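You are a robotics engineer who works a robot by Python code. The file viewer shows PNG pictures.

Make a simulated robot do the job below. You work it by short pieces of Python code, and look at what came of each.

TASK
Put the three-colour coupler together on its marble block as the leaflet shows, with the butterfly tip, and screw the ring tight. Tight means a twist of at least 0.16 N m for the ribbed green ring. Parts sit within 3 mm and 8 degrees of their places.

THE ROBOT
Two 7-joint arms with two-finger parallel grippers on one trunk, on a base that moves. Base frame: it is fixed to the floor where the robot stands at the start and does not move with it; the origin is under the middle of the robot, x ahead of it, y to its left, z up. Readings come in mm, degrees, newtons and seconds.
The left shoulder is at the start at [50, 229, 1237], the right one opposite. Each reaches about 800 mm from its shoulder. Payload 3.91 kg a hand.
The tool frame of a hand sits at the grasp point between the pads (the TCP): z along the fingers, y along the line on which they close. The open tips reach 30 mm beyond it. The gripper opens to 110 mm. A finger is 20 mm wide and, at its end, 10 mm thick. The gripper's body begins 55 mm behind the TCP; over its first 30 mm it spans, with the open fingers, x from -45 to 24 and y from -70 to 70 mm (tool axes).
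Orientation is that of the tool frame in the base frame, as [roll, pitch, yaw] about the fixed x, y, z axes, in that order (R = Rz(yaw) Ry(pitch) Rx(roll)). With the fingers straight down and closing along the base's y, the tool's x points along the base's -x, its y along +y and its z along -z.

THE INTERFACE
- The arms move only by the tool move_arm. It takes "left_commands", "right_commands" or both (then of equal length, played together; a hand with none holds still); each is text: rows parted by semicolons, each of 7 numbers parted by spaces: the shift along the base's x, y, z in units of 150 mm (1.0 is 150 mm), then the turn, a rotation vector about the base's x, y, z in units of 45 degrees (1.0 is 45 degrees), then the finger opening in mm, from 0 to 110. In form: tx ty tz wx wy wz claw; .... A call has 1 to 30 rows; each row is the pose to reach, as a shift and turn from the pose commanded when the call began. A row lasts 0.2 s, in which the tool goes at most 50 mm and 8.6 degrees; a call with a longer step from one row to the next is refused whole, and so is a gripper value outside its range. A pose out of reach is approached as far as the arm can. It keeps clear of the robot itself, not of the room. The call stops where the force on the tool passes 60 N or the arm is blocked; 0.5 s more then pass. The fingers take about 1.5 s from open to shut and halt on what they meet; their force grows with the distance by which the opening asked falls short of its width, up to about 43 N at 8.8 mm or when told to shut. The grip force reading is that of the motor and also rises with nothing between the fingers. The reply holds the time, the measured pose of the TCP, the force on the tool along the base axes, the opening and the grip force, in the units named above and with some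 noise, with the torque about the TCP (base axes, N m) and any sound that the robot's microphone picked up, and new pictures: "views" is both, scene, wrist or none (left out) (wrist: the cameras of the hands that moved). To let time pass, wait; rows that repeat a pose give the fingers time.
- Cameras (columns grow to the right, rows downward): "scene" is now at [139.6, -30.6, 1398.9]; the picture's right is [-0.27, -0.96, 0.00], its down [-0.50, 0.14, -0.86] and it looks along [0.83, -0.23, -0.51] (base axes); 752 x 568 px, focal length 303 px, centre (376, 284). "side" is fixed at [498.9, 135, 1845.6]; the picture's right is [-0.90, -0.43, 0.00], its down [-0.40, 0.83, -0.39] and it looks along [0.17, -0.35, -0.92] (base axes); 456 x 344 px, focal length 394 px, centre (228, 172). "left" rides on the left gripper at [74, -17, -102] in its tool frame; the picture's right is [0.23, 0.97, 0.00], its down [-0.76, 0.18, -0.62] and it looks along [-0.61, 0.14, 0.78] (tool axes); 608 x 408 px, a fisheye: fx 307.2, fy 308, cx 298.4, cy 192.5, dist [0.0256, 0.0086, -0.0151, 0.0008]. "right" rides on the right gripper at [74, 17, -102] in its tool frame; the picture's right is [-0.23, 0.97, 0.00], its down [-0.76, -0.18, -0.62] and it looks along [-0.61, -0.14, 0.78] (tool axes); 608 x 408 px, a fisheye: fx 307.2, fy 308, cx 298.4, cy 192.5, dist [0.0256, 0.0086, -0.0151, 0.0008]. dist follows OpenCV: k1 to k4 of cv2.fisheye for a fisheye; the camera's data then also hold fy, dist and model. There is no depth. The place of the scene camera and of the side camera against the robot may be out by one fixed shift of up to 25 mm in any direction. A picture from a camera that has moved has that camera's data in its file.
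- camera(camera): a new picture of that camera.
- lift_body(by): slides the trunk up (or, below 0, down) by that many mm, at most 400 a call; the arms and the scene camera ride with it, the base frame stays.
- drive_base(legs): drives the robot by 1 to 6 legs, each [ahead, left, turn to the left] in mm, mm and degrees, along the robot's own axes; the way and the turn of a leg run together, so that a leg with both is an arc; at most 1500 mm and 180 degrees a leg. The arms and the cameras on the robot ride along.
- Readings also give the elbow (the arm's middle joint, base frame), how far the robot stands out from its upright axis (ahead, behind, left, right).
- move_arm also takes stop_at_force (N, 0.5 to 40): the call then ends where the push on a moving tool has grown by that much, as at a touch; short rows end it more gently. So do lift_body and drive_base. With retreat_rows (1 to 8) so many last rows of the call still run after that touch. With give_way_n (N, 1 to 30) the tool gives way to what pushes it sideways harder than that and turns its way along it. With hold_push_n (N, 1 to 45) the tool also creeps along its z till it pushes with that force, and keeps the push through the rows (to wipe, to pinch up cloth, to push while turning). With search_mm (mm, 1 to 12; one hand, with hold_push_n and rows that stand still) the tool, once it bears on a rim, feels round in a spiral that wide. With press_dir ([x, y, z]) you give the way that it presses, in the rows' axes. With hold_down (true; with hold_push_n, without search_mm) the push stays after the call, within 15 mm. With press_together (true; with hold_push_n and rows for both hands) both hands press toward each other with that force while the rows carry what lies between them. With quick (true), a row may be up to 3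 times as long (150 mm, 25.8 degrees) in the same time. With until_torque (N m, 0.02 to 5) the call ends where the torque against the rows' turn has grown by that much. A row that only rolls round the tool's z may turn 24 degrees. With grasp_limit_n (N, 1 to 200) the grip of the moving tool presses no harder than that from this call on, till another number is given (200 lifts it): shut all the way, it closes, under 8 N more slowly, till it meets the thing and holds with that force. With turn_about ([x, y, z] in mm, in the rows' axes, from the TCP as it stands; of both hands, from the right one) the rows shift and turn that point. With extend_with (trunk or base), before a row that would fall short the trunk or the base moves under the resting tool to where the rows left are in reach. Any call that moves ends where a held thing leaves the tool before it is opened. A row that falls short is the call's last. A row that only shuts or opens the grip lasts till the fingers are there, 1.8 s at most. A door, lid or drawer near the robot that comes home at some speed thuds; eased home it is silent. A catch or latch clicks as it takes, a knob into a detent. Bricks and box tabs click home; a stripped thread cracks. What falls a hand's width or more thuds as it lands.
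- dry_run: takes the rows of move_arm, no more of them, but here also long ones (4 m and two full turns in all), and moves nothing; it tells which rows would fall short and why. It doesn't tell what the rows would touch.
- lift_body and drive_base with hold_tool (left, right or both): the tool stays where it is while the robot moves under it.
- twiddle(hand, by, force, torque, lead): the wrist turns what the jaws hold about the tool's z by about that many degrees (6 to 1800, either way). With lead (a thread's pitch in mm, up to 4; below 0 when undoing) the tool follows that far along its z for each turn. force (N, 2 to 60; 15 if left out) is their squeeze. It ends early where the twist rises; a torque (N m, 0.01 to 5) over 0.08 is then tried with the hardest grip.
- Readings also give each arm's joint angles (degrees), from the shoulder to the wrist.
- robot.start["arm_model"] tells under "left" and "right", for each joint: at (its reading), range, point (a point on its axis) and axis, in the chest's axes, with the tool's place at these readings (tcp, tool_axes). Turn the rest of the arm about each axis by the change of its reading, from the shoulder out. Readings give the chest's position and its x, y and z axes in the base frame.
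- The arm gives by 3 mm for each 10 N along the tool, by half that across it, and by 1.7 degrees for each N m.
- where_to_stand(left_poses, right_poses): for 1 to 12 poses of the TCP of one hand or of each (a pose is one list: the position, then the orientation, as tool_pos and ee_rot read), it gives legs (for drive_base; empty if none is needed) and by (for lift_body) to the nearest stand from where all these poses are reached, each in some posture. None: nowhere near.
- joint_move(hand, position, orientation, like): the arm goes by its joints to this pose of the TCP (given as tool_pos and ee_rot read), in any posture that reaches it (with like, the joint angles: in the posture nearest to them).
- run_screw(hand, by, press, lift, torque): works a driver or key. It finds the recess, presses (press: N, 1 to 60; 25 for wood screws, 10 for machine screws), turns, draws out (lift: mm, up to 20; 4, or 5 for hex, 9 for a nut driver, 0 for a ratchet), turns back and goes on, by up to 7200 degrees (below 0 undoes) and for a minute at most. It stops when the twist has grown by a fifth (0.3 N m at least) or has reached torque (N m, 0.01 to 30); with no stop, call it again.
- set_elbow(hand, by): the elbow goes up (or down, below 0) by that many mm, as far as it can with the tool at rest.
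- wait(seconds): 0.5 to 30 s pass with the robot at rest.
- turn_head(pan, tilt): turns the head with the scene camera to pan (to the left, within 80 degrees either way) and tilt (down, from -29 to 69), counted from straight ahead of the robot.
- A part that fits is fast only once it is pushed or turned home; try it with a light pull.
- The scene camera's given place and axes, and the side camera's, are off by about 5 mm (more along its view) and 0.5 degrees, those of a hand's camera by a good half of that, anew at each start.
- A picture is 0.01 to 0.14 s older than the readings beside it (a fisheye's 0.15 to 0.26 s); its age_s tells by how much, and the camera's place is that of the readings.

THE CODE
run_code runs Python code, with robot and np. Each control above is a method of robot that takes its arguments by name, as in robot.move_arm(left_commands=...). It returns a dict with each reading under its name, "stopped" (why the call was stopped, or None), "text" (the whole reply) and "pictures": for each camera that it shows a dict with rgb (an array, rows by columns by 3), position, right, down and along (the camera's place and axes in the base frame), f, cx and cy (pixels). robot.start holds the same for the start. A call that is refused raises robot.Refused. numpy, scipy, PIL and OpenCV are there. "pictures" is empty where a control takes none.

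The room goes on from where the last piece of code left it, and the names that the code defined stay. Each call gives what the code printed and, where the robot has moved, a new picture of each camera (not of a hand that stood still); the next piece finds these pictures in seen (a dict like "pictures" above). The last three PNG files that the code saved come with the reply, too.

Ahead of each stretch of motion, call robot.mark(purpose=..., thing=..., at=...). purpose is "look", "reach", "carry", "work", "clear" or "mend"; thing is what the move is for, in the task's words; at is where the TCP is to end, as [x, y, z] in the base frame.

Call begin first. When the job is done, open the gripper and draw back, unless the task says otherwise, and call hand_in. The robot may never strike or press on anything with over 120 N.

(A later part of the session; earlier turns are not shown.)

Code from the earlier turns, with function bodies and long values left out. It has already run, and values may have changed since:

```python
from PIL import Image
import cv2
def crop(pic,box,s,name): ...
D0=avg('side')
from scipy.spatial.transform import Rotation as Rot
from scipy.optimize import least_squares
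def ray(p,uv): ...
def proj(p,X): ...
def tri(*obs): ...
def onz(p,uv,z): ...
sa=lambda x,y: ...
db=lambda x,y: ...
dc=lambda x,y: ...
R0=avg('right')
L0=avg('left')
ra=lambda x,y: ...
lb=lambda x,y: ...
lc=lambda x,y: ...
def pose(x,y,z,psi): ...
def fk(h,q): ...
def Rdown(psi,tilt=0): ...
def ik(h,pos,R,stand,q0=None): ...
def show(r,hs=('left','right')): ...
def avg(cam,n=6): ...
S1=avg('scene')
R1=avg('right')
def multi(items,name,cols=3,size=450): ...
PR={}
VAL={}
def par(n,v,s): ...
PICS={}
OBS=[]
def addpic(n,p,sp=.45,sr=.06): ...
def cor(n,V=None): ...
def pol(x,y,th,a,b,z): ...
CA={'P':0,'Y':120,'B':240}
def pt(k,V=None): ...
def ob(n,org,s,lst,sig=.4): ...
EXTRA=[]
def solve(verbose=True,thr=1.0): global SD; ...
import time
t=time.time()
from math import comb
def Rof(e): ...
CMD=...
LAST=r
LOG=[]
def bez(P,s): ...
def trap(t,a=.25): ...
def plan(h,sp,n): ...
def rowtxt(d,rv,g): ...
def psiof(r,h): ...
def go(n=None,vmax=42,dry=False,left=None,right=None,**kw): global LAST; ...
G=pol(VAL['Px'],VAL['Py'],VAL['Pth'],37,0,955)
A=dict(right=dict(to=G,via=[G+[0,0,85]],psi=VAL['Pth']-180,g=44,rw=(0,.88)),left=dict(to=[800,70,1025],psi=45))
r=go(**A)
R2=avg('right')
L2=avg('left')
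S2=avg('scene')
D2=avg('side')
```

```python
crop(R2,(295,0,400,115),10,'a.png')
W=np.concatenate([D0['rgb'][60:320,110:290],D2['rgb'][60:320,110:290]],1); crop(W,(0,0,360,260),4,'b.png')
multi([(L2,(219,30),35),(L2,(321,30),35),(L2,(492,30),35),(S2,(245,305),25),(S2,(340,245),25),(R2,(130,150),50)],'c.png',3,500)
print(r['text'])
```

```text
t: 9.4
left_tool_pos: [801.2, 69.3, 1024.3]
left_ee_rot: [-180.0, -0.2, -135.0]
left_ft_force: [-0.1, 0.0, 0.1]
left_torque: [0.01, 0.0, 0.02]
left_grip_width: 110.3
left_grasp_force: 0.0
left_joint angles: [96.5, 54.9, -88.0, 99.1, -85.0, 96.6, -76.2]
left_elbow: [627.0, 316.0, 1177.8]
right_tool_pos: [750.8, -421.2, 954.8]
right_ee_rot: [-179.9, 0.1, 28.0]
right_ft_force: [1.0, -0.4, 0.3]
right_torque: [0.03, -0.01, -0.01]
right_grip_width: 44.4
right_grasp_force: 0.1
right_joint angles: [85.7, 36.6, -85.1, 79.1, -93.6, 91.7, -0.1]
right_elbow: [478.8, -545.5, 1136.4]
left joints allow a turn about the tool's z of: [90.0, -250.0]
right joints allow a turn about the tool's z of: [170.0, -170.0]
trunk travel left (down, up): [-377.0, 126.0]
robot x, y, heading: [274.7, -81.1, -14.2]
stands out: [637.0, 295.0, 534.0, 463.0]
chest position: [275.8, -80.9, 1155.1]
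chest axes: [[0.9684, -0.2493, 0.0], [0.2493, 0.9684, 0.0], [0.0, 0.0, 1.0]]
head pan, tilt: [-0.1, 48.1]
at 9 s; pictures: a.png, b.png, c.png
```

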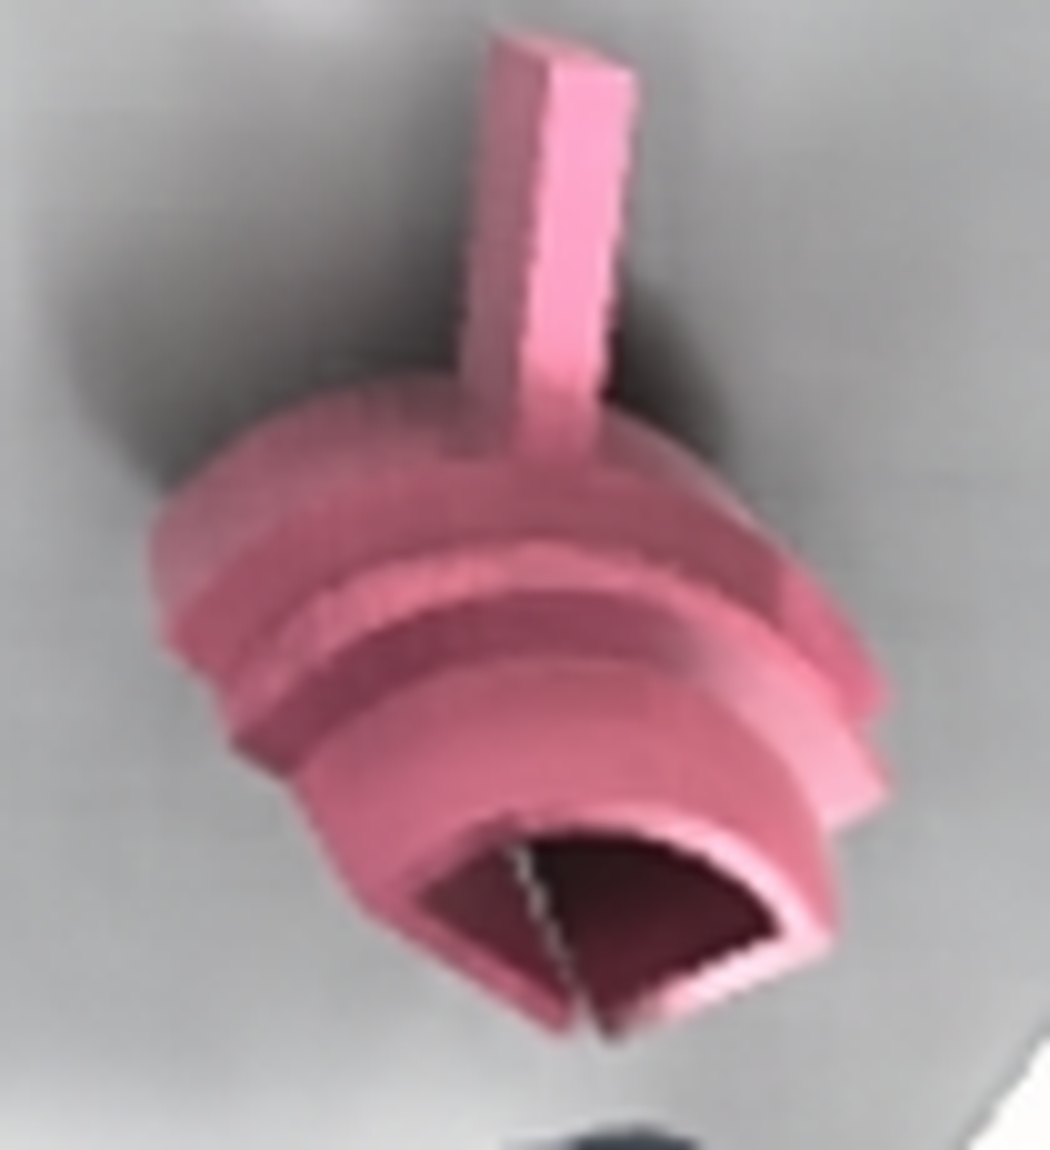

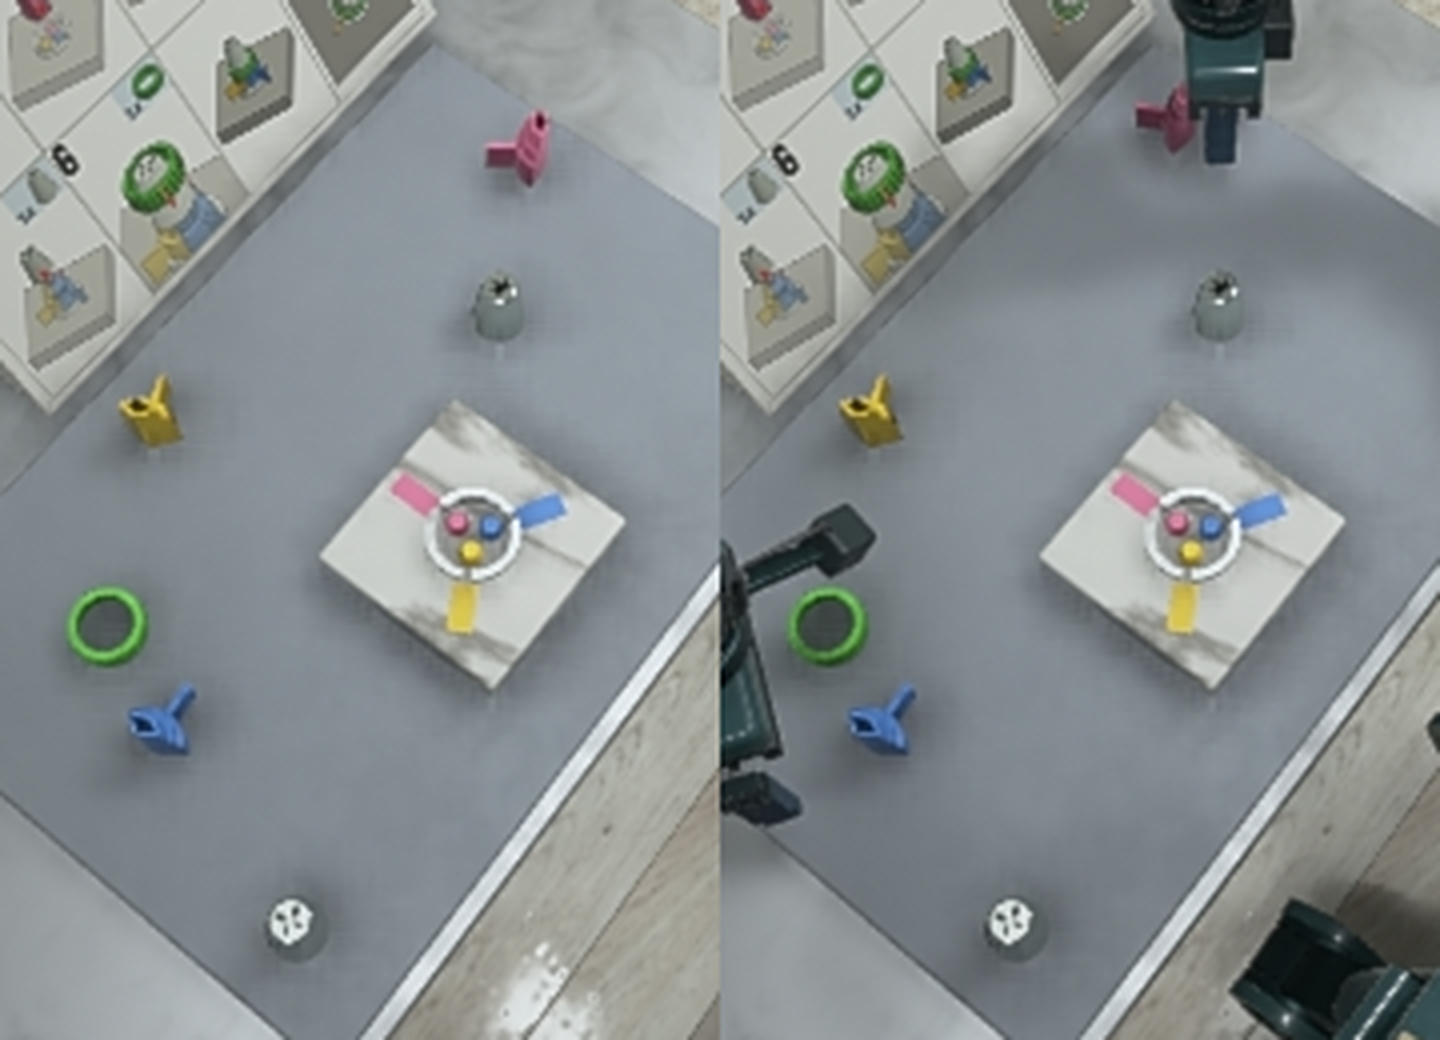

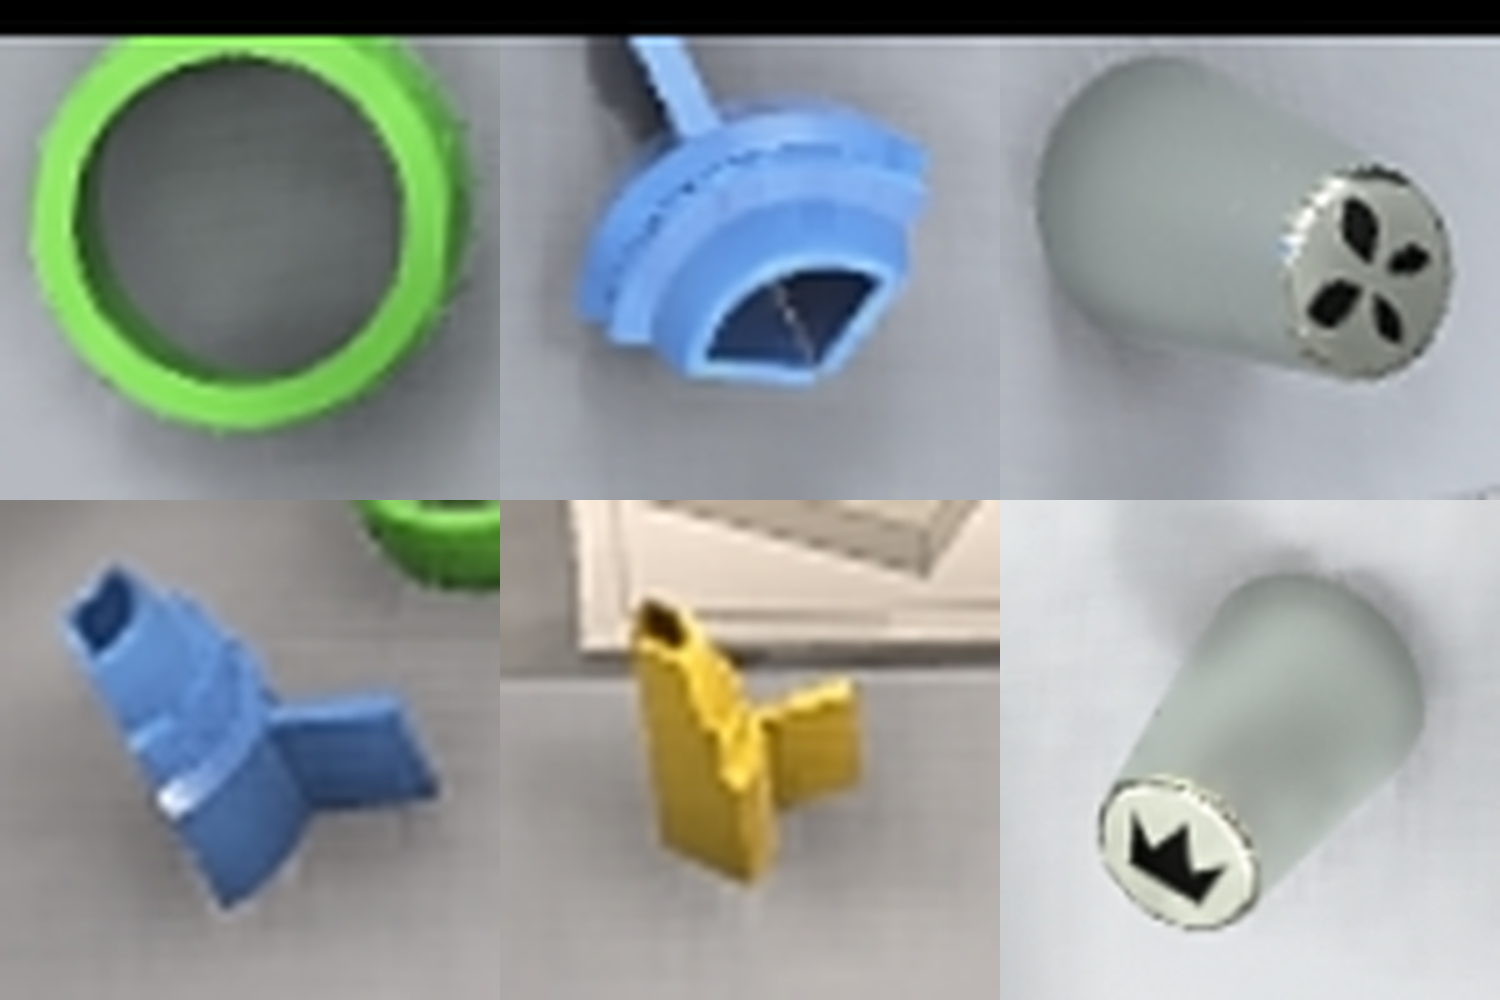

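```python
def intool(p,pos,rot):
    Rm=Rof(rot).as_matrix(); return Rm.T@(p['position']-pos), Rm.T@np.array([p['right'],p['down'],p['along']]).T
st=robot.start
np.set_printoptions(precision=4)
for p,rr,h in [(R0,st,'right'),(R2,r,'right'),(L0,st,'left'),(L2,r,'left')]:
    a,b=intool(p,rr[h+'_tool_pos'],rr[h+'_ee_rot']); print(h,a,b.T.ravel())
for p,h in [(R2,'right'),(L2,'left')]: print(intool(p,CMD[h]['p'],[180,0,180+CMD[h]['psi']])[0])
np.set_printoptions(precision=2)
print(S1['position'],S2['position'])
for n,v,s in [('Qx',775,30),('Qy',-445,30),('Qth',25,15),('Rt',14,3),('Hs',24,5)]: par(n,v,s)
def segp(c,f): return lambda V: pol(V[c+'x'],V[c+'y'],V[c+'th'],*f(V))+[0,0,V.get(c+'z',V['mz'])]
def tc(c,s): return segp(c,lambda V:(V['Rt']*.5+.3,s*(V['Rt']*.866-.2),V['H']))
def shc(c,s): return segp(c,lambda V:(V['R']*.5+.4,s*(V['R']*.866-.25),V['Hs']))
ob('R2',(295,0),10,[(('ft','Q',1),549,52),(('ft','Q',-1),638,72),(('fb','Q',1),494,32),(('apext','Q'),590,1045),(tc('Q',1),358,900),(tc('Q',-1),838,942),(('sc','Q',1),147,535),(shc('Q',1),162,640),(shc('Q',-1),893,702)])
ob('L2',(286,-5),500/70,[(('apext','B'),322,383),(tc('B',1),180,377),(tc('B',-1),408,262),(shc('B',1),78,315),(shc('B',-1),428,152)])
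ob('S2',(220,280),10,[(('sc','B',-1),226,412),(('ft','B',1),395,197),(('fb','B',-1),439,297),(('hole','B'),103,113),(('apext','B'),60,115)],.5)
ob('S2',(315,220),10,[(('hole','Y'),160,124),(('apex','Y'),162,345),(('sc','Y',-1),253,388),(('ft','Y',-1),358,192),(('fb','Y',-1),360,283)],.5)
ob('D0',(110,60),4,[(('ft','Q',0),1135-720,106),(('sc','Q',1),1178-720,155)],.6)
# tie S2 to the block through the image shift from S1
def track(pa,pb,uv,h=7):
    a=cv2.cvtColor(pa['rgb'],cv2.COLOR_RGB2GRAY); b=cv2.cvtColor(pb['rgb'],cv2.COLOR_RGB2GRAY)
    q,s,e=cv2.calcOpticalFlowPyrLK(a,b,np.float32([[uv-.5]]),None,winSize=(2*h+1,2*h+1),maxLevel=1); return q[0,0]+.5
for o in list(OBS):
    if o[0]=='S1' and not callable(o[1]) and o[1][0] in('peg','t1','t2','cor'): OBS.append(('S2',o[1],track(S1,S2,o[2]),.5))
solve()
```

```text
right [  73.4187   17.4814 -103.8979] [-0.2271  0.9738  0.0018 -0.7633 -0.1768 -0.6215 -0.6049 -0.1425  0.7834]
right [  75.1263   17.0972 -102.0613] [-0.2281  0.9737  0.0018 -0.7619 -0.1774 -0.623  -0.6061 -0.1435  0.7823]
left [  75.2094  -17.9691 -101.8689] [ 0.2283  0.9735  0.0003 -0.7605  0.1786 -0.6242 -0.6078  0.1423  0.7812]
left [  75.8077  -16.7584 -102.836 ] [ 0.2253  0.9744  0.0007 -0.7613  0.1764 -0.624  -0.6081  0.1401  0.7815]
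[  73.9555   17.3666 -101.7   ]
[  75.0947  -18.1019 -102.4   ]
[ 399.3 -112.9 1286.9] [ 399.2 -112.9 1285.1]
rms 5.97070231347488
  big L1 ('t2', 'P', -1) [ 1.04 -0.13]
  big L1 ('t1', 'Y', 1) [-0.11 -1.19]
  big L1 ('t1', 'Y', -1) [ 0.   -1.13]
  big L1 ('t2', 'Y', -1) [-0.26 -1.24]
  big L1 ('cor', 1, -1) [-0.22  2.09]
  big L1 ('cor', 1, 1) [1.42 1.1 ]
  big R1 ('t1', 'Y', 1) [-1.3   0.48]
  big R1 ('cor', 1, -1) [0.13 1.61]
  big R1 ('cor', 1, 1) [1.05 0.39]
  big S1 ('t2', 'P', 1) [-1.09  0.25]
  big S1 ('t2', 'P', -1) [-1.18  0.09]
  big S1 ('cor', 1, 1) [-1.68 -0.32]
  big S1 ('cor', 1, -1) [ 0.27 -1.17]
  big S1 ('corb', -1, 1) [-0.38  1.12]
  big S1 ('corb', -1, -1) [ 1.26 -0.25]
  big S0 ('cor', 1, 1) [-1.27  0.24]
  big S0 ('cor', -1, -1) [ 1.01 -0.41]
  big D0 ('cor', 1, 1) [-1.42  0.74]
  big D0 ('cor', 1, -1) [-1.06 -0.36]
  big D0 ('cor', -1, 1) [0.56 1.08]
  big R0 ('cor', -1, -1) [0.54 1.21]
  big R0 ('t2', 'B', -1) [-0.53 -1.27]
  big S1 ('sc', 'P', 1) [-1.04 -0.53]
  big S1 ('hole', 'Y') [1.01 0.37]
  big L1 ('sc', 'B', -1) [-1.68  0.38]
  big L1 ('fb', 'B', -1) [-1.38 -0.08]
  big L1 ('ft', 'B', -1) [-1.05  0.57]
  big L1 ('ft', 'B', 1) [-2.74  1.04]
  big S1 ('ft', 'B', 1) [ 1.25 -0.48]
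  big R1 ('hole', 'Y') [-1.11 -0.24]
  big L2 <function segp.<locals>.<lambda> at 0x7f6cabb771a0> [0.08 1.01]
  big S2 ('sc', 'B', -1) [-2.37  0.35]
  big S2 ('ft', 'B', 1) [-2.07 -0.17]
  big S2 ('fb', 'B', -1) [-2.71  0.62]
  big S2 ('hole', 'B') [-2.5   0.51]
  big S2 ('apext', 'B') [-2.67  0.86]
  big S2 ('hole', 'Y') [-1.03 -0.2 ]
  big S2 ('apex', 'Y') [-1.35 -0.3 ]
  big S2 ('sc', 'Y', -1) [-1.55 -0.45]
  big S2 ('ft', 'Y', -1) [-1.71 -0.11]
  big S2 ('fb', 'Y', -1) [-1.14 -0.24]
  big S2 ('peg', 'P') [-1.98 -0.48]
  big S2 ('peg', 'Y') [-1.67  0.42]
  big S2 ('peg', 'B') [-1.52 -0.01]
  big S2 ('t2', 'P', 1) [-3.8   0.34]
  big S2 ('t2', 'P', -1) [-1.8   0.22]
  big S2 ('t2', 'Y', -1) [-2.02  0.98]
  big S2 ('t2', 'Y', 1) [-1.69  0.66]
  big S2 ('t1', 'Y', -1) [-1.91  0.43]
  big S2 ('t1', 'Y', 1) [-1.48  0.77]
  big S2 ('t1', 'B', 1) [-1.06 -0.37]
  big S2 ('t1', 'B', -1) [-1.31 -0.08]
  big S2 ('cor', 1, 1) [49.53 -7.3 ]
  big S2 ('cor', 1, -1) [-4.59  3.27]
  big S2 ('cor', -1, 1) [-2.53  1.59]
left_t0=5.08(0.93), left_r0=0.22(0.17), left_t1=0.25(1.32), left_r1=-0.50(0.11), left_t2=1.46(1.48), left_r2=-0.39(0.11), right_t0=-1.39(0.93), right_r0=0.23(0.12), right_t1=2.89(1.34), right_r1=0.17(0.12), right_t2=0.97(1.49), right_r2=-0.45(0.11), scene_t0=4.08(3.96), scene_r0=0.74(0.15), scene_t1=-3.84(3.74), scene_r1=0.22(0.14), scene_t2=-1.91(3.38), scene_r2=0.20(0.11), side_t0=0.14(4.24), side_r0=0.75(0.26), side_t1=8.56(4.14), side_r1=0.34(0.27), side_t2=4.16(3.54), side_r2=-0.08(0.15), sh0=4.60(3.92), sh1=23.80(4.16), sh2=-13.02(3.88), bx=643.34(0.59), by=-147.96(0.63), bz=896.11(1.82), bth=-11.61(0.10), bh=70.35(0.15), t1=31.24(0.15), t2=62.17(0.16), tw=7.97(0.08), pr=12.22(0.13), ph=9.74(0.25), mz=873.10(1.84), R=22.81(0.16), rf=43.50(0.24), ft=2.13(0.12), hf=23.58(0.49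), h0=0.54(0.61), H=51.91(0.43), rh=7.51(0.36), ra=0.93(0.18), Px=721.65(0.87), Py=-438.43(0.93), Pth=28.46(0.75), Yx=864.60(0.92), Yy=-122.61(0.75), Yth=-77.41(0.96), Bx=761.30(0.73), By=52.65(0.69), Bth=-95.42(0.42), Qx=776.51(0.83), Qy=-438.40(0.80), Qth=12.64(0.25), Rt=13.29(0.13), Hs=25.32(0.67)
at 9 s; pictures: none, as the robot has not moved
```

```python
OBS[:]=[o for o in OBS if not(o[0]=='S2' and not callable(o[1]) and (o[1][0]=='cor' or o[1][:2]==('t2','P')))]
def mount(h):
    s=1 if h=='right' else -1; az=np.radians(13.15)*s; el=np.radians(38.55)
    rad=np.array([np.cos(az),np.sin(az),0]); right=np.array([-np.sin(az),np.cos(az),0]); z=np.array([0,0,1.])
    return np.array([74.35,17.37*s,-102.3]),np.array([right,-rad*np.cos(el)-z*np.sin(el),-rad*np.sin(el)+z*np.cos(el)]).T
def tcpof(p):
    t,A=mount(p['cam']); Rm=np.array([p['right'],p['down'],p['along']]).T@A.T
    return p['position']-Rm@t,Rm
for n,h,b in(('RT','right',R0),('LT','left',L0)):
    t,A=mount(h); addpic(n,dict(b,position=t,right=A[:,0],down=A[:,1],along=A[:,2],cam=h),.01,.001)
for n in ['R0','R1','R2','L0','L1','L2']: addpic(n,PICS[n],.25,.04)
solve()
from PIL import ImageDraw
def over(n,box,s,name,lines=[],dots=[],img=None):
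    p=cor(n); im=Image.fromarray((img or p)['rgb']).crop(box); im=im.resize((int(im.width*s),int(im.height*s)),Image.LANCZOS); d=ImageDraw.Draw(im)
    for L in lines:
        u=(proj(p,np.array(L))-box[:2])*s; d.line([tuple(x) for x in u],fill=(255,0,0),width=1)
    for X in dots:
        u=(proj(p,X)-box[:2])*s; d.ellipse([u[0]-3,u[1]-3,u[0]+3,u[1]+3],outline=(255,0,0))
    if name: im.save(name)
    return im
def pads(w): return [[[10,s*w/2,-20],[10,s*w/2,5],[10,s*w/2,30],[-10,s*w/2,30],[-10,s*w/2,5],[-10,s*w/2,-20]] for s in(1,-1)]
over('RT',(220,100,390,200),8,'a.png',pads(44.2),img=R2)
def cat(ims,name):
    W=Image.new('RGB',(sum(i.width for i in ims),max(i.height for i in ims))); x=0
    for i in ims: W.paste(i,(x,0)); x+=i.width
    W.save(name)
cat([over('RT',(160,140,230,220),10,None,pads(110),img=R1),over('RT',(390,90,460,170),10,None,pads(110),img=R1)],'b.png')
cat([over('LT',(145,90,215,170),10,None,pads(110),img=L2),over('LT',(375,140,445,220),10,None,pads(110),img=L2)],'c.png')
print(tcpof(R2)[0],tcpof(L2)[0])
```

```text
rms 0.879960007474378
  big R1 ('t1', 'Y', 1) [-1.21  0.67]
  big R1 ('corb', 1, -1) [-0.46 -1.12]
  big R0 ('cor', -1, -1) [1.28 1.29]
  big R0 ('cor', -1, 1) [0.25 1.1 ]
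  big R0 ('t2', 'B', -1) [-0.52 -1.54]
  big D0 ('ft', 'Q', 0) [ 1.11 -0.29]
left_t0=1.92(0.81), left_r0=0.19(0.16), left_t1=2.19(1.26), left_r1=-0.21(0.09), left_t2=0.89(1.45), left_r2=0.04(0.10), right_t0=-1.70(0.88), right_r0=0.21(0.11), right_t1=2.50(1.29), right_r1=0.09(0.11), right_t2=2.77(1.46), right_r2=-0.25(0.09), scene_t0=3.27(3.97), scene_r0=0.46(0.15), scene_t1=-1.54(3.75), scene_r1=-0.13(0.14), scene_t2=-1.94(3.39), scene_r2=0.14(0.11), side_t0=-1.56(4.25), side_r0=0.17(0.26), side_t1=4.45(4.15), side_r1=0.37(0.27), side_t2=2.64(3.52), side_r2=-0.05(0.14), sh0=6.01(3.90), sh1=18.90(4.16), sh2=-7.22(3.87), bx=644.10(0.47), by=-149.64(0.54), bz=895.24(1.79), bth=-12.27(0.09), bh=69.57(0.13), t1=31.31(0.15), t2=62.28(0.15), tw=7.98(0.08), pr=12.25(0.13), ph=9.87(0.25), mz=871.83(1.81), R=22.93(0.15), rf=43.69(0.23), ft=2.09(0.12), hf=23.42(0.49), h0=0.21(0.61), H=51.79(0.43), rh=7.31(0.36), ra=0.72(0.18), Px=721.55(0.76), Py=-439.47(0.82), Pth=28.24(0.74), Yx=866.94(0.80), Yy=-122.38(0.64), Yth=-77.04(0.96), Bx=763.51(0.56), By=53.92(0.51), Bth=-95.14(0.42), Qx=775.52(0.73), Qy=-438.50(0.70), Qth=12.40(0.24), Rt=13.38(0.13), Hs=25.20(0.67)
[ 751.33 -420.36  954.53] [ 800.     68.67 1024.91]
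at 9 s; pictures: a.png, b.png, c.png
```

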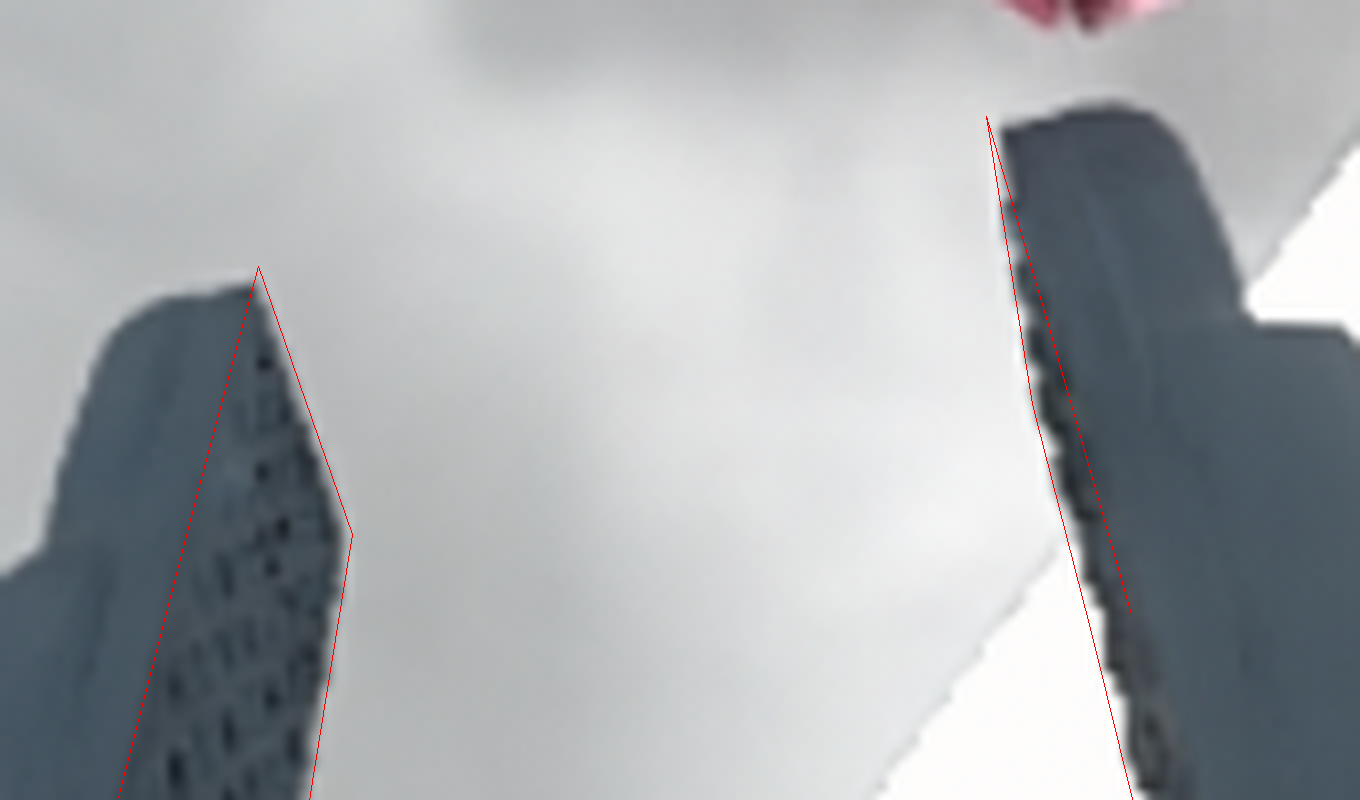

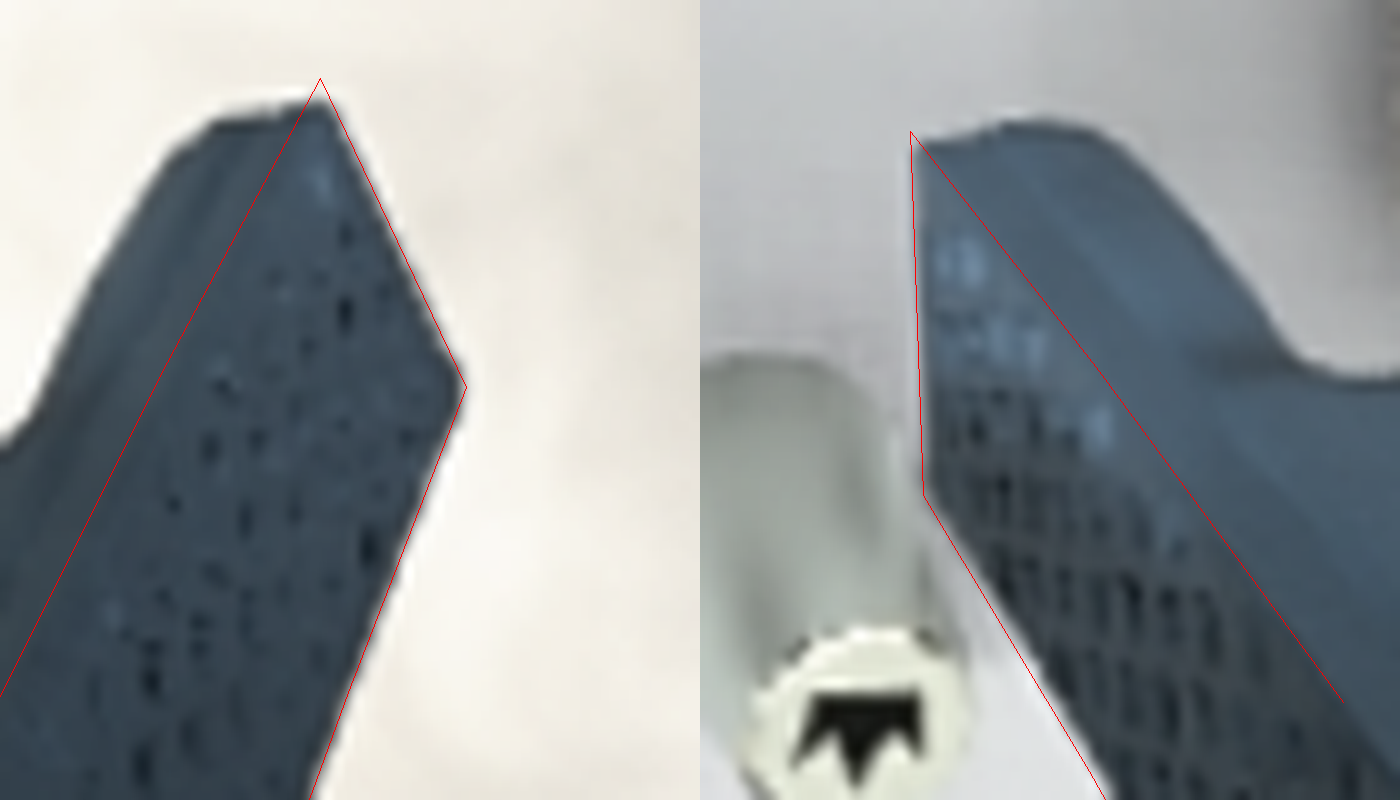

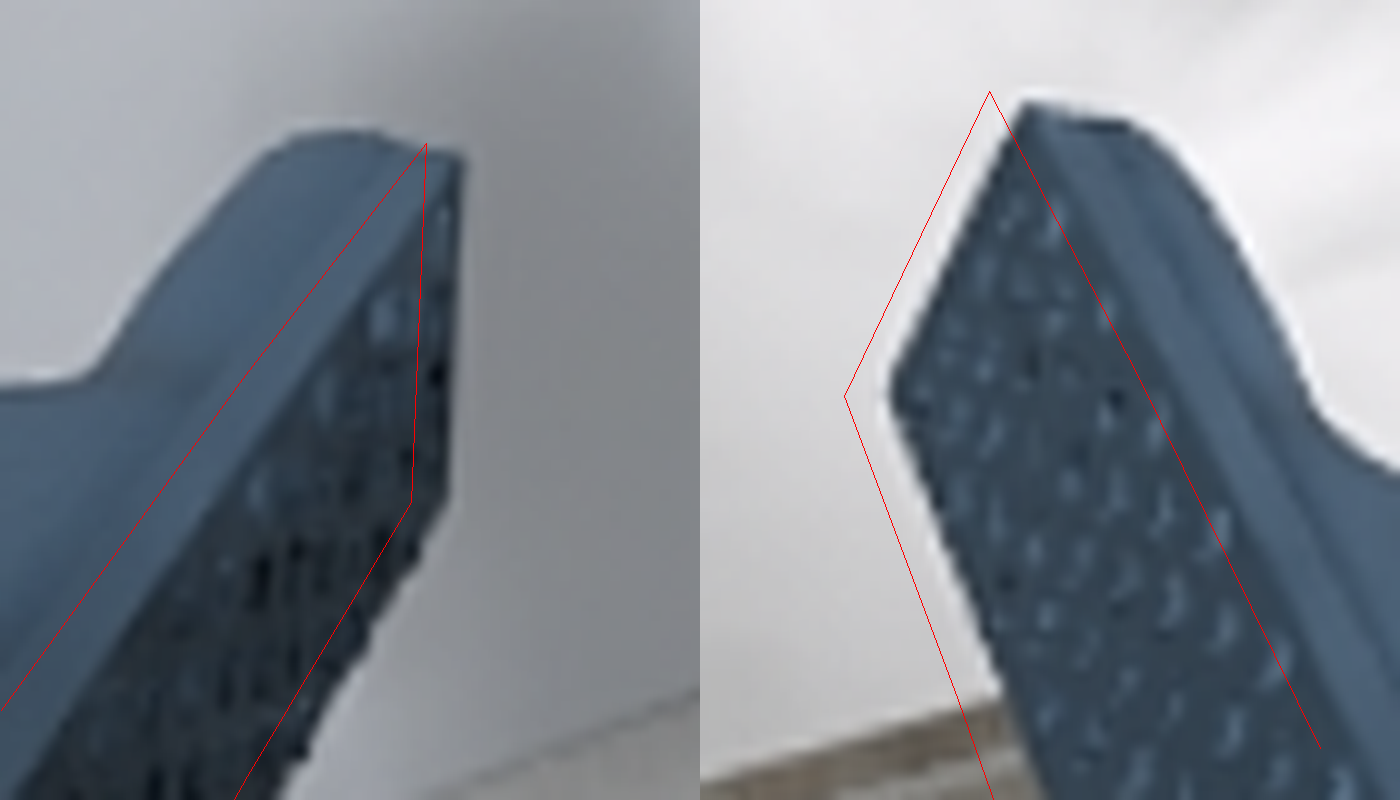

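```python
for n,v,s in [('fw',9.6,.7),('fz',30,.5),('fo',0,.5)]: par(n,v,s)
def fg(sx,sy,w): return lambda V: np.array([sx*V['fw'],sy*(w/2+V['fo']),V['fz']])
ob('RT',(220,100),8,[(fg(1,-1,44.2),253,284),(fg(-1,-1,44.2),343,540),(fg(1,1,44.2),1000,128)])
ob('RT',(160,140),10,[(fg(1,-1,110),327,97),(fg(-1,-1,110),468,385)])
ob('RT',(390,90),10,[(fg(1,1,110),218,145),(fg(-1,1,110),230,497)])
ob('LT',(145,90),10,[(fg(1,-1,110),466,157),(fg(-1,-1,110),447,505)])
ob('LT',(375,140),10,[(fg(1,1,110),324,100),(fg(-1,1,110),186,392)])
for n in ['R0','R1','R2','L0','L1','L2']: addpic(n,PICS[n],.45,.06)
solve()
G=pol(VAL['Qx'],VAL['Qy'],VAL['Qth'],36.5,0,VAL['mz']+41); print(G)
# rim height
for a,b in [((70+569/7,471/7),(310+559/9,290+287/9)),((70+570/7,530/7),(310+559/9,290+247/9))]: print(tri((cor('L1'),a),(cor('S1'),b)))
print(tri((cor('L1'),(70+345/7,93/7)),(cor('R1'),(450+515/8,280/8))),tri((cor('L1'),(70+314/7,148/7)),(cor('R1'),(450+490/8,332/8))))
```

```text
rms 0.8714945609239998
  big R1 ('t1', 'Y', 1) [-1.13  0.65]
  big R1 ('corb', 1, -1) [-0.62 -1.18]
  big R0 ('cor', -1, -1) [1.23 1.35]
  big R0 ('cor', -1, 1) [0.11 1.15]
  big R0 ('t2', 'B', -1) [-0.55 -1.51]
left_t0=-0.59(0.32), left_r0=-0.04(0.15), left_t1=1.55(0.51), left_r1=-0.09(0.10), left_t2=-0.83(0.63), left_r2=0.22(0.07), right_t0=-1.43(0.28), right_r0=0.09(0.11), right_t1=1.93(0.42), right_r1=-0.10(0.09), right_t2=1.31(0.67), right_r2=-0.16(0.07), scene_t0=2.28(3.95), scene_r0=0.48(0.15), scene_t1=-1.09(3.74), scene_r1=-0.14(0.13), scene_t2=-1.55(3.38), scene_r2=0.26(0.11), side_t0=-0.74(4.24), side_r0=0.04(0.24), side_t1=3.19(4.09), side_r1=0.27(0.27), side_t2=2.21(3.52), side_r2=0.04(0.14), sh0=5.36(3.87), sh1=16.33(4.03), sh2=-6.08(3.54), bx=643.72(0.42), by=-150.93(0.35), bz=896.14(0.84), bth=-12.40(0.09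), bh=69.51(0.13), t1=31.25(0.15), t2=62.18(0.14), tw=7.96(0.08), pr=12.23(0.13), ph=9.88(0.25), mz=872.57(0.88), R=23.02(0.16), rf=43.84(0.23), ft=2.11(0.12), hf=23.25(0.48), h0=0.05(0.61), H=51.64(0.42), rh=7.48(0.36), ra=0.75(0.18), Px=720.77(0.75), Py=-440.78(0.71), Pth=28.03(0.74), Yx=866.93(0.81), Yy=-123.88(0.52), Yth=-76.94(0.95), Bx=764.14(0.49), By=52.70(0.48), Bth=-95.29(0.42), Qx=776.13(0.54), Qy=-438.40(0.51), Qth=12.29(0.23), Rt=13.44(0.13), Hs=25.05(0.67), fw=9.69(0.08), fz=30.07(0.48), fo=0.71(0.17)
[ 811.79 -430.63  913.57]
(array([ 670.28, -159.12,  896.02]), array([1.3, 1.3]))
(array([ 677.36, -160.64,  896.95]), array([1.84, 1.84]))
(array([ 621.28, -171.21,  904.8 ]), array([0.23, 0.23])) (array([ 626.28, -176.2 ,  904.93]), array([0.27, 0.27]))
at 9 s; pictures: none, as the robot has not moved
```

```python
def segpts(c,V=None):
    V=V or VAL; out=[]
    for z,R in [(0,23),(12,23),(25,23),(33,20.5),(40,19),(46,15),(51.8,13.5)]:
        for a in np.linspace(-60,60,9):
            for f in (0,.5,1): out.append((f*R*np.cos(np.radians(a)),f*R*np.sin(np.radians(a)),z))
    out+=[(x,y,z) for x in (25,30,35,40,44) for y in(-2,2) for z in(0,12,23.5)]
    return np.array([pol(V[c+'x'],V[c+'y'],V[c+'th'],a,b,z+V.get(c+'z',V['mz'])) for a,b,z in out])
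def clear(h,pl,X):
    d,rv,g=pl[h]; o=[]
    for a,b,w in zip(d,rv,g):
        T=(X-(CMD[h]['p']+a))@Rdown(CMD[h]['psi']+b[2])
        q=np.c_[np.abs(T[:,0])-10,np.abs(np.abs(T[:,1])-w/2-6)-6,T[:,2]-30]
        o.append((np.linalg.norm(np.maximum(q,0),axis=1)+np.minimum(q.max(1),0)).min())
    return np.array(o)
G[2]=914.2
A=dict(right=dict(to=G,via=[[756,-419,985],G+[4,1,85],G+[0,0,40]],psi=VAL['Qth']-180,g=20,gat=.6,rw=(.15,.75)),vmax=20)
pl=go(dry=True,**A); c=clear('right',pl,segpts('Q')); print(c)
if c.min()>4:
    robot.mark(purpose='reach',thing='pink coupler part',at=G.tolist())
    r=go(**A); R3=avg('right'); addpic('R3',R3)
    over('R3',(240,90,390,250),7,'a.png',dots=[pt(k) for k in [('ft','Q',1),('ft','Q',-1),('fb','Q',1),('fb','Q',-1),('sc','Q',1),('sc','Q',-1),shc('Q',1),shc('Q',-1)]])
```

```text
10 rows every row is in reach
[ 4.09 10.67 19.97 25.28 22.01 12.52  8.5   5.9   5.9   5.89]
right cmd [ 811.79 -430.63  914.2 ] -167.71 err [0.01 0.83 0.5 ] -0.09
t 11.8 stopped: None
right [811.8, -429.8, 914.7] [180.0, 0.1, 12.2] F [0.1, -0.5, -0.2] T [0.02, 0.0, 0.01] w 20.6 0.0 q [83.0, 24.6, -86.1, 55.2, -95.9, 87.2, 3.9]
  | right joints allow a turn about the tool's z of: [170.0, -170.0]
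  | chest position: [275.9, -80.8, 1155.1]
at 12 s; pictures: scene, right, side, a.png
```

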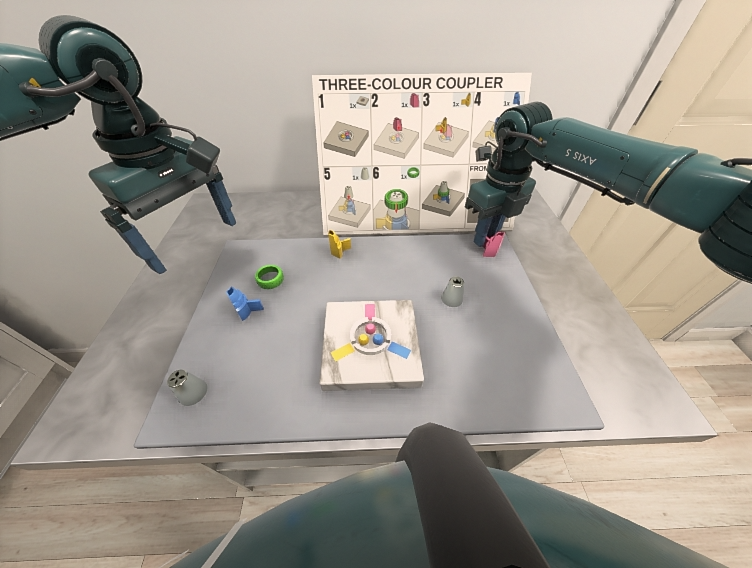

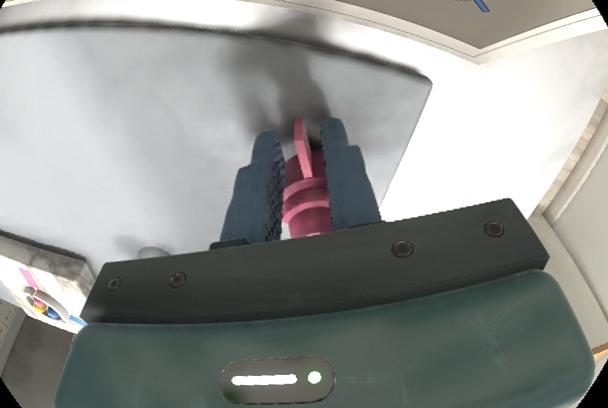

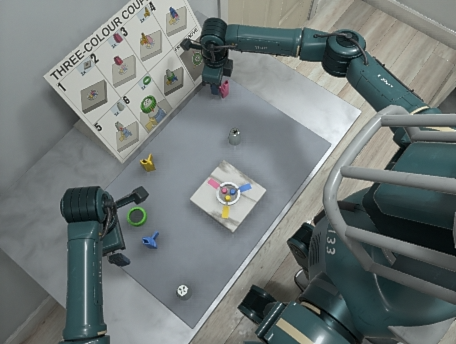

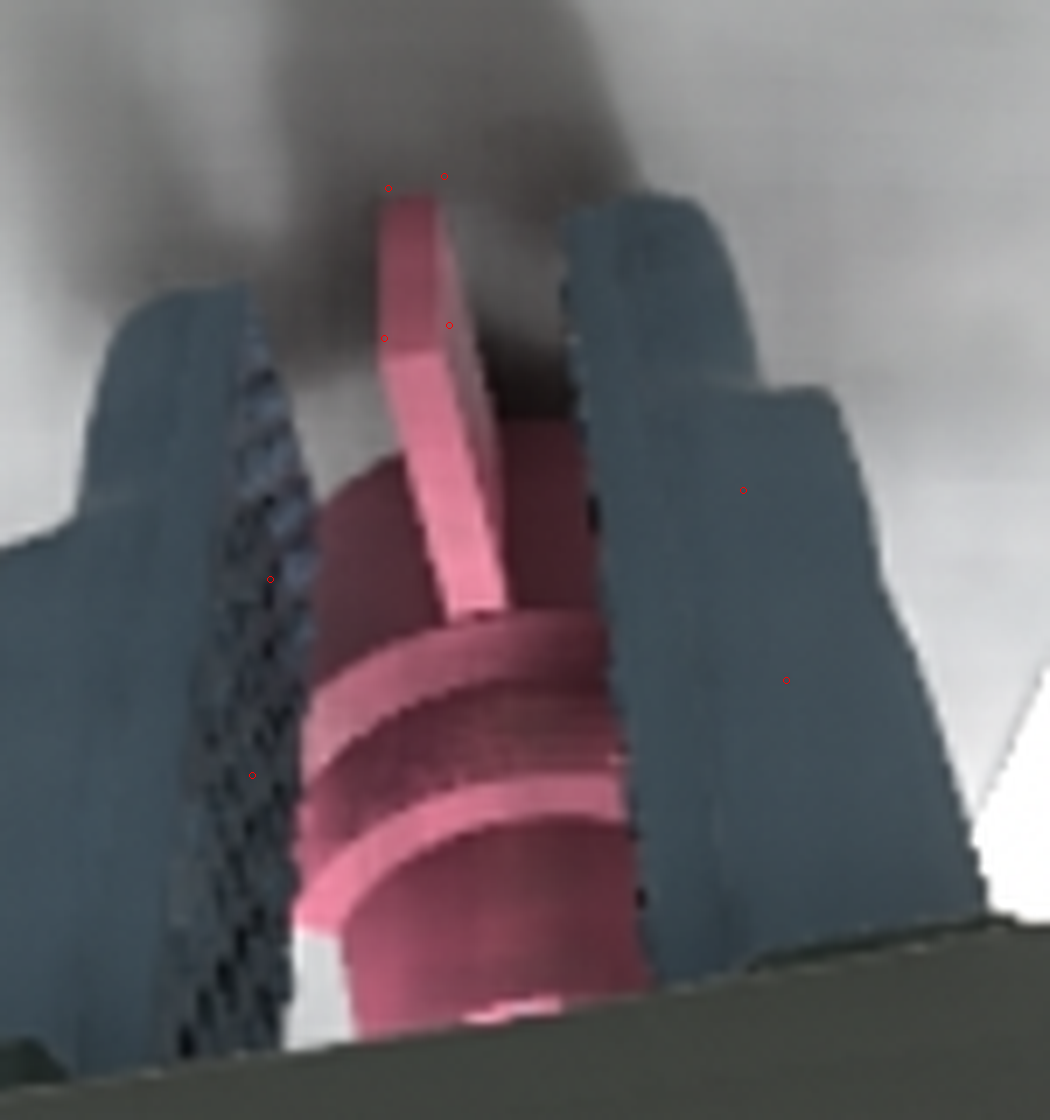

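```python
ob('R3',(240,90),7,[(('fb','Q',1),381,205),(('fb','Q',-1),437,192),(('ft','Q',1),378,362),(('ft','Q',-1),442,348)])
ob('RT',(240,90),7,[(fg(1,-1,20.3),248,281),(fg(1,1,20.3),562,211)])
solve()
def rel(n,c):
    t,Rm=tcpof(PICS[n]); p=cor(n); q=cor(n[0]+'T')
    A=np.array([p['right'],p['down'],p['along']]).T; B=np.array([q['right'],q['down'],q['along']]).T
    Rm=A@B.T; t=p['position']-Rm@q['position']
    return t,Rm.T@(np.array([VAL[c+'x'],VAL[c+'y'],VAL.get(c+'z',VAL['mz'])])-t),Rot.from_matrix(Rm).as_euler('xyz',degrees=True)
print(rel('R3','Q'),tcpof(R3)[0])
a=rel('R3','Q')[1]
if abs(a[1])<1.2 and -38.5<a[0]<-34.5:
    r=robot.move_arm(right_commands='0 0 0 0 0 0 0'); CMD['right']['g']=0; show(r,['right'])
    R4=avg('right'); crop(R4,(240,90,390,250),7,'a.png')
```

```text
rms 0.8619537369081689
  big R1 ('t1', 'Y', 1) [-1.11  0.64]
  big R1 ('corb', 1, -1) [-0.62 -1.15]
  big R0 ('cor', -1, -1) [1.23 1.36]
  big R0 ('cor', -1, 1) [0.1  1.13]
  big R0 ('t2', 'B', -1) [-0.55 -1.52]
left_t0=-0.53(0.32), left_r0=-0.08(0.15), left_t1=1.50(0.51), left_r1=-0.11(0.10), left_t2=-1.18(0.56), left_r2=0.21(0.07), right_t0=-1.56(0.27), right_r0=0.05(0.10), right_t1=1.88(0.41), right_r1=-0.06(0.09), right_t2=1.04(0.59), right_r2=-0.13(0.07), scene_t0=2.22(3.95), scene_r0=0.51(0.15), scene_t1=-1.11(3.74), scene_r1=-0.13(0.13), scene_t2=-1.73(3.38), scene_r2=0.28(0.11), side_t0=-0.64(4.24), side_r0=0.05(0.24), side_t1=3.29(4.09), side_r1=0.27(0.27), side_t2=2.44(3.52), side_r2=0.06(0.14), sh0=5.37(3.86), sh1=16.33(4.03), sh2=-5.97(3.54), bx=643.65(0.41), by=-150.90(0.35), bz=896.76(0.77), bth=-12.41(0.09), bh=69.48(0.13), t1=31.24(0.15), t2=62.15(0.14), tw=7.96(0.08), pr=12.22(0.13), ph=9.85(0.25), mz=873.32(0.80), R=22.94(0.15), rf=43.68(0.22), ft=2.09(0.07), hf=23.59(0.45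), h0=0.09(0.53), H=51.62(0.42), rh=7.37(0.36), ra=0.74(0.18), Px=720.53(0.74), Py=-440.46(0.68), Pth=28.18(0.74), Yx=866.74(0.81), Yy=-124.00(0.51), Yth=-77.20(0.95), Bx=763.93(0.48), By=52.42(0.46), Bth=-95.42(0.42), Qx=775.90(0.48), Qy=-438.05(0.38), Qth=12.34(0.23), Rt=13.40(0.13), Hs=25.16(0.66), fw=9.72(0.07), fz=30.09(0.48), fo=0.81(0.12)
(array([ 810.9 , -430.31,  915.15]), array([-35.77,   0.04,  41.9 ]), array([179.95,   0.1 ,  12.35])) [ 810.45 -430.14  915.44]
t 12.6 stopped: None
right [811.7, -430.0, 914.6] [179.9, 0.0, 12.2] F [-0.7, -0.6, 0.4] T [-0.05, 0.0, 0.04] w 2.6 43.0 q [83.0, 24.6, -86.1, 55.3, -95.9, 87.2, 3.9]
  | left_mean force: [-0.05, 0.03, 0.17]
  | right_mean force: [-0.3, -0.12, 0.02]
  | right joints allow a turn about the tool's z of: [170.0, -170.0]
  | chest position: [275.8, -80.9, 1155.1]
at 13 s; pictures: scene, right, side, a.png
```

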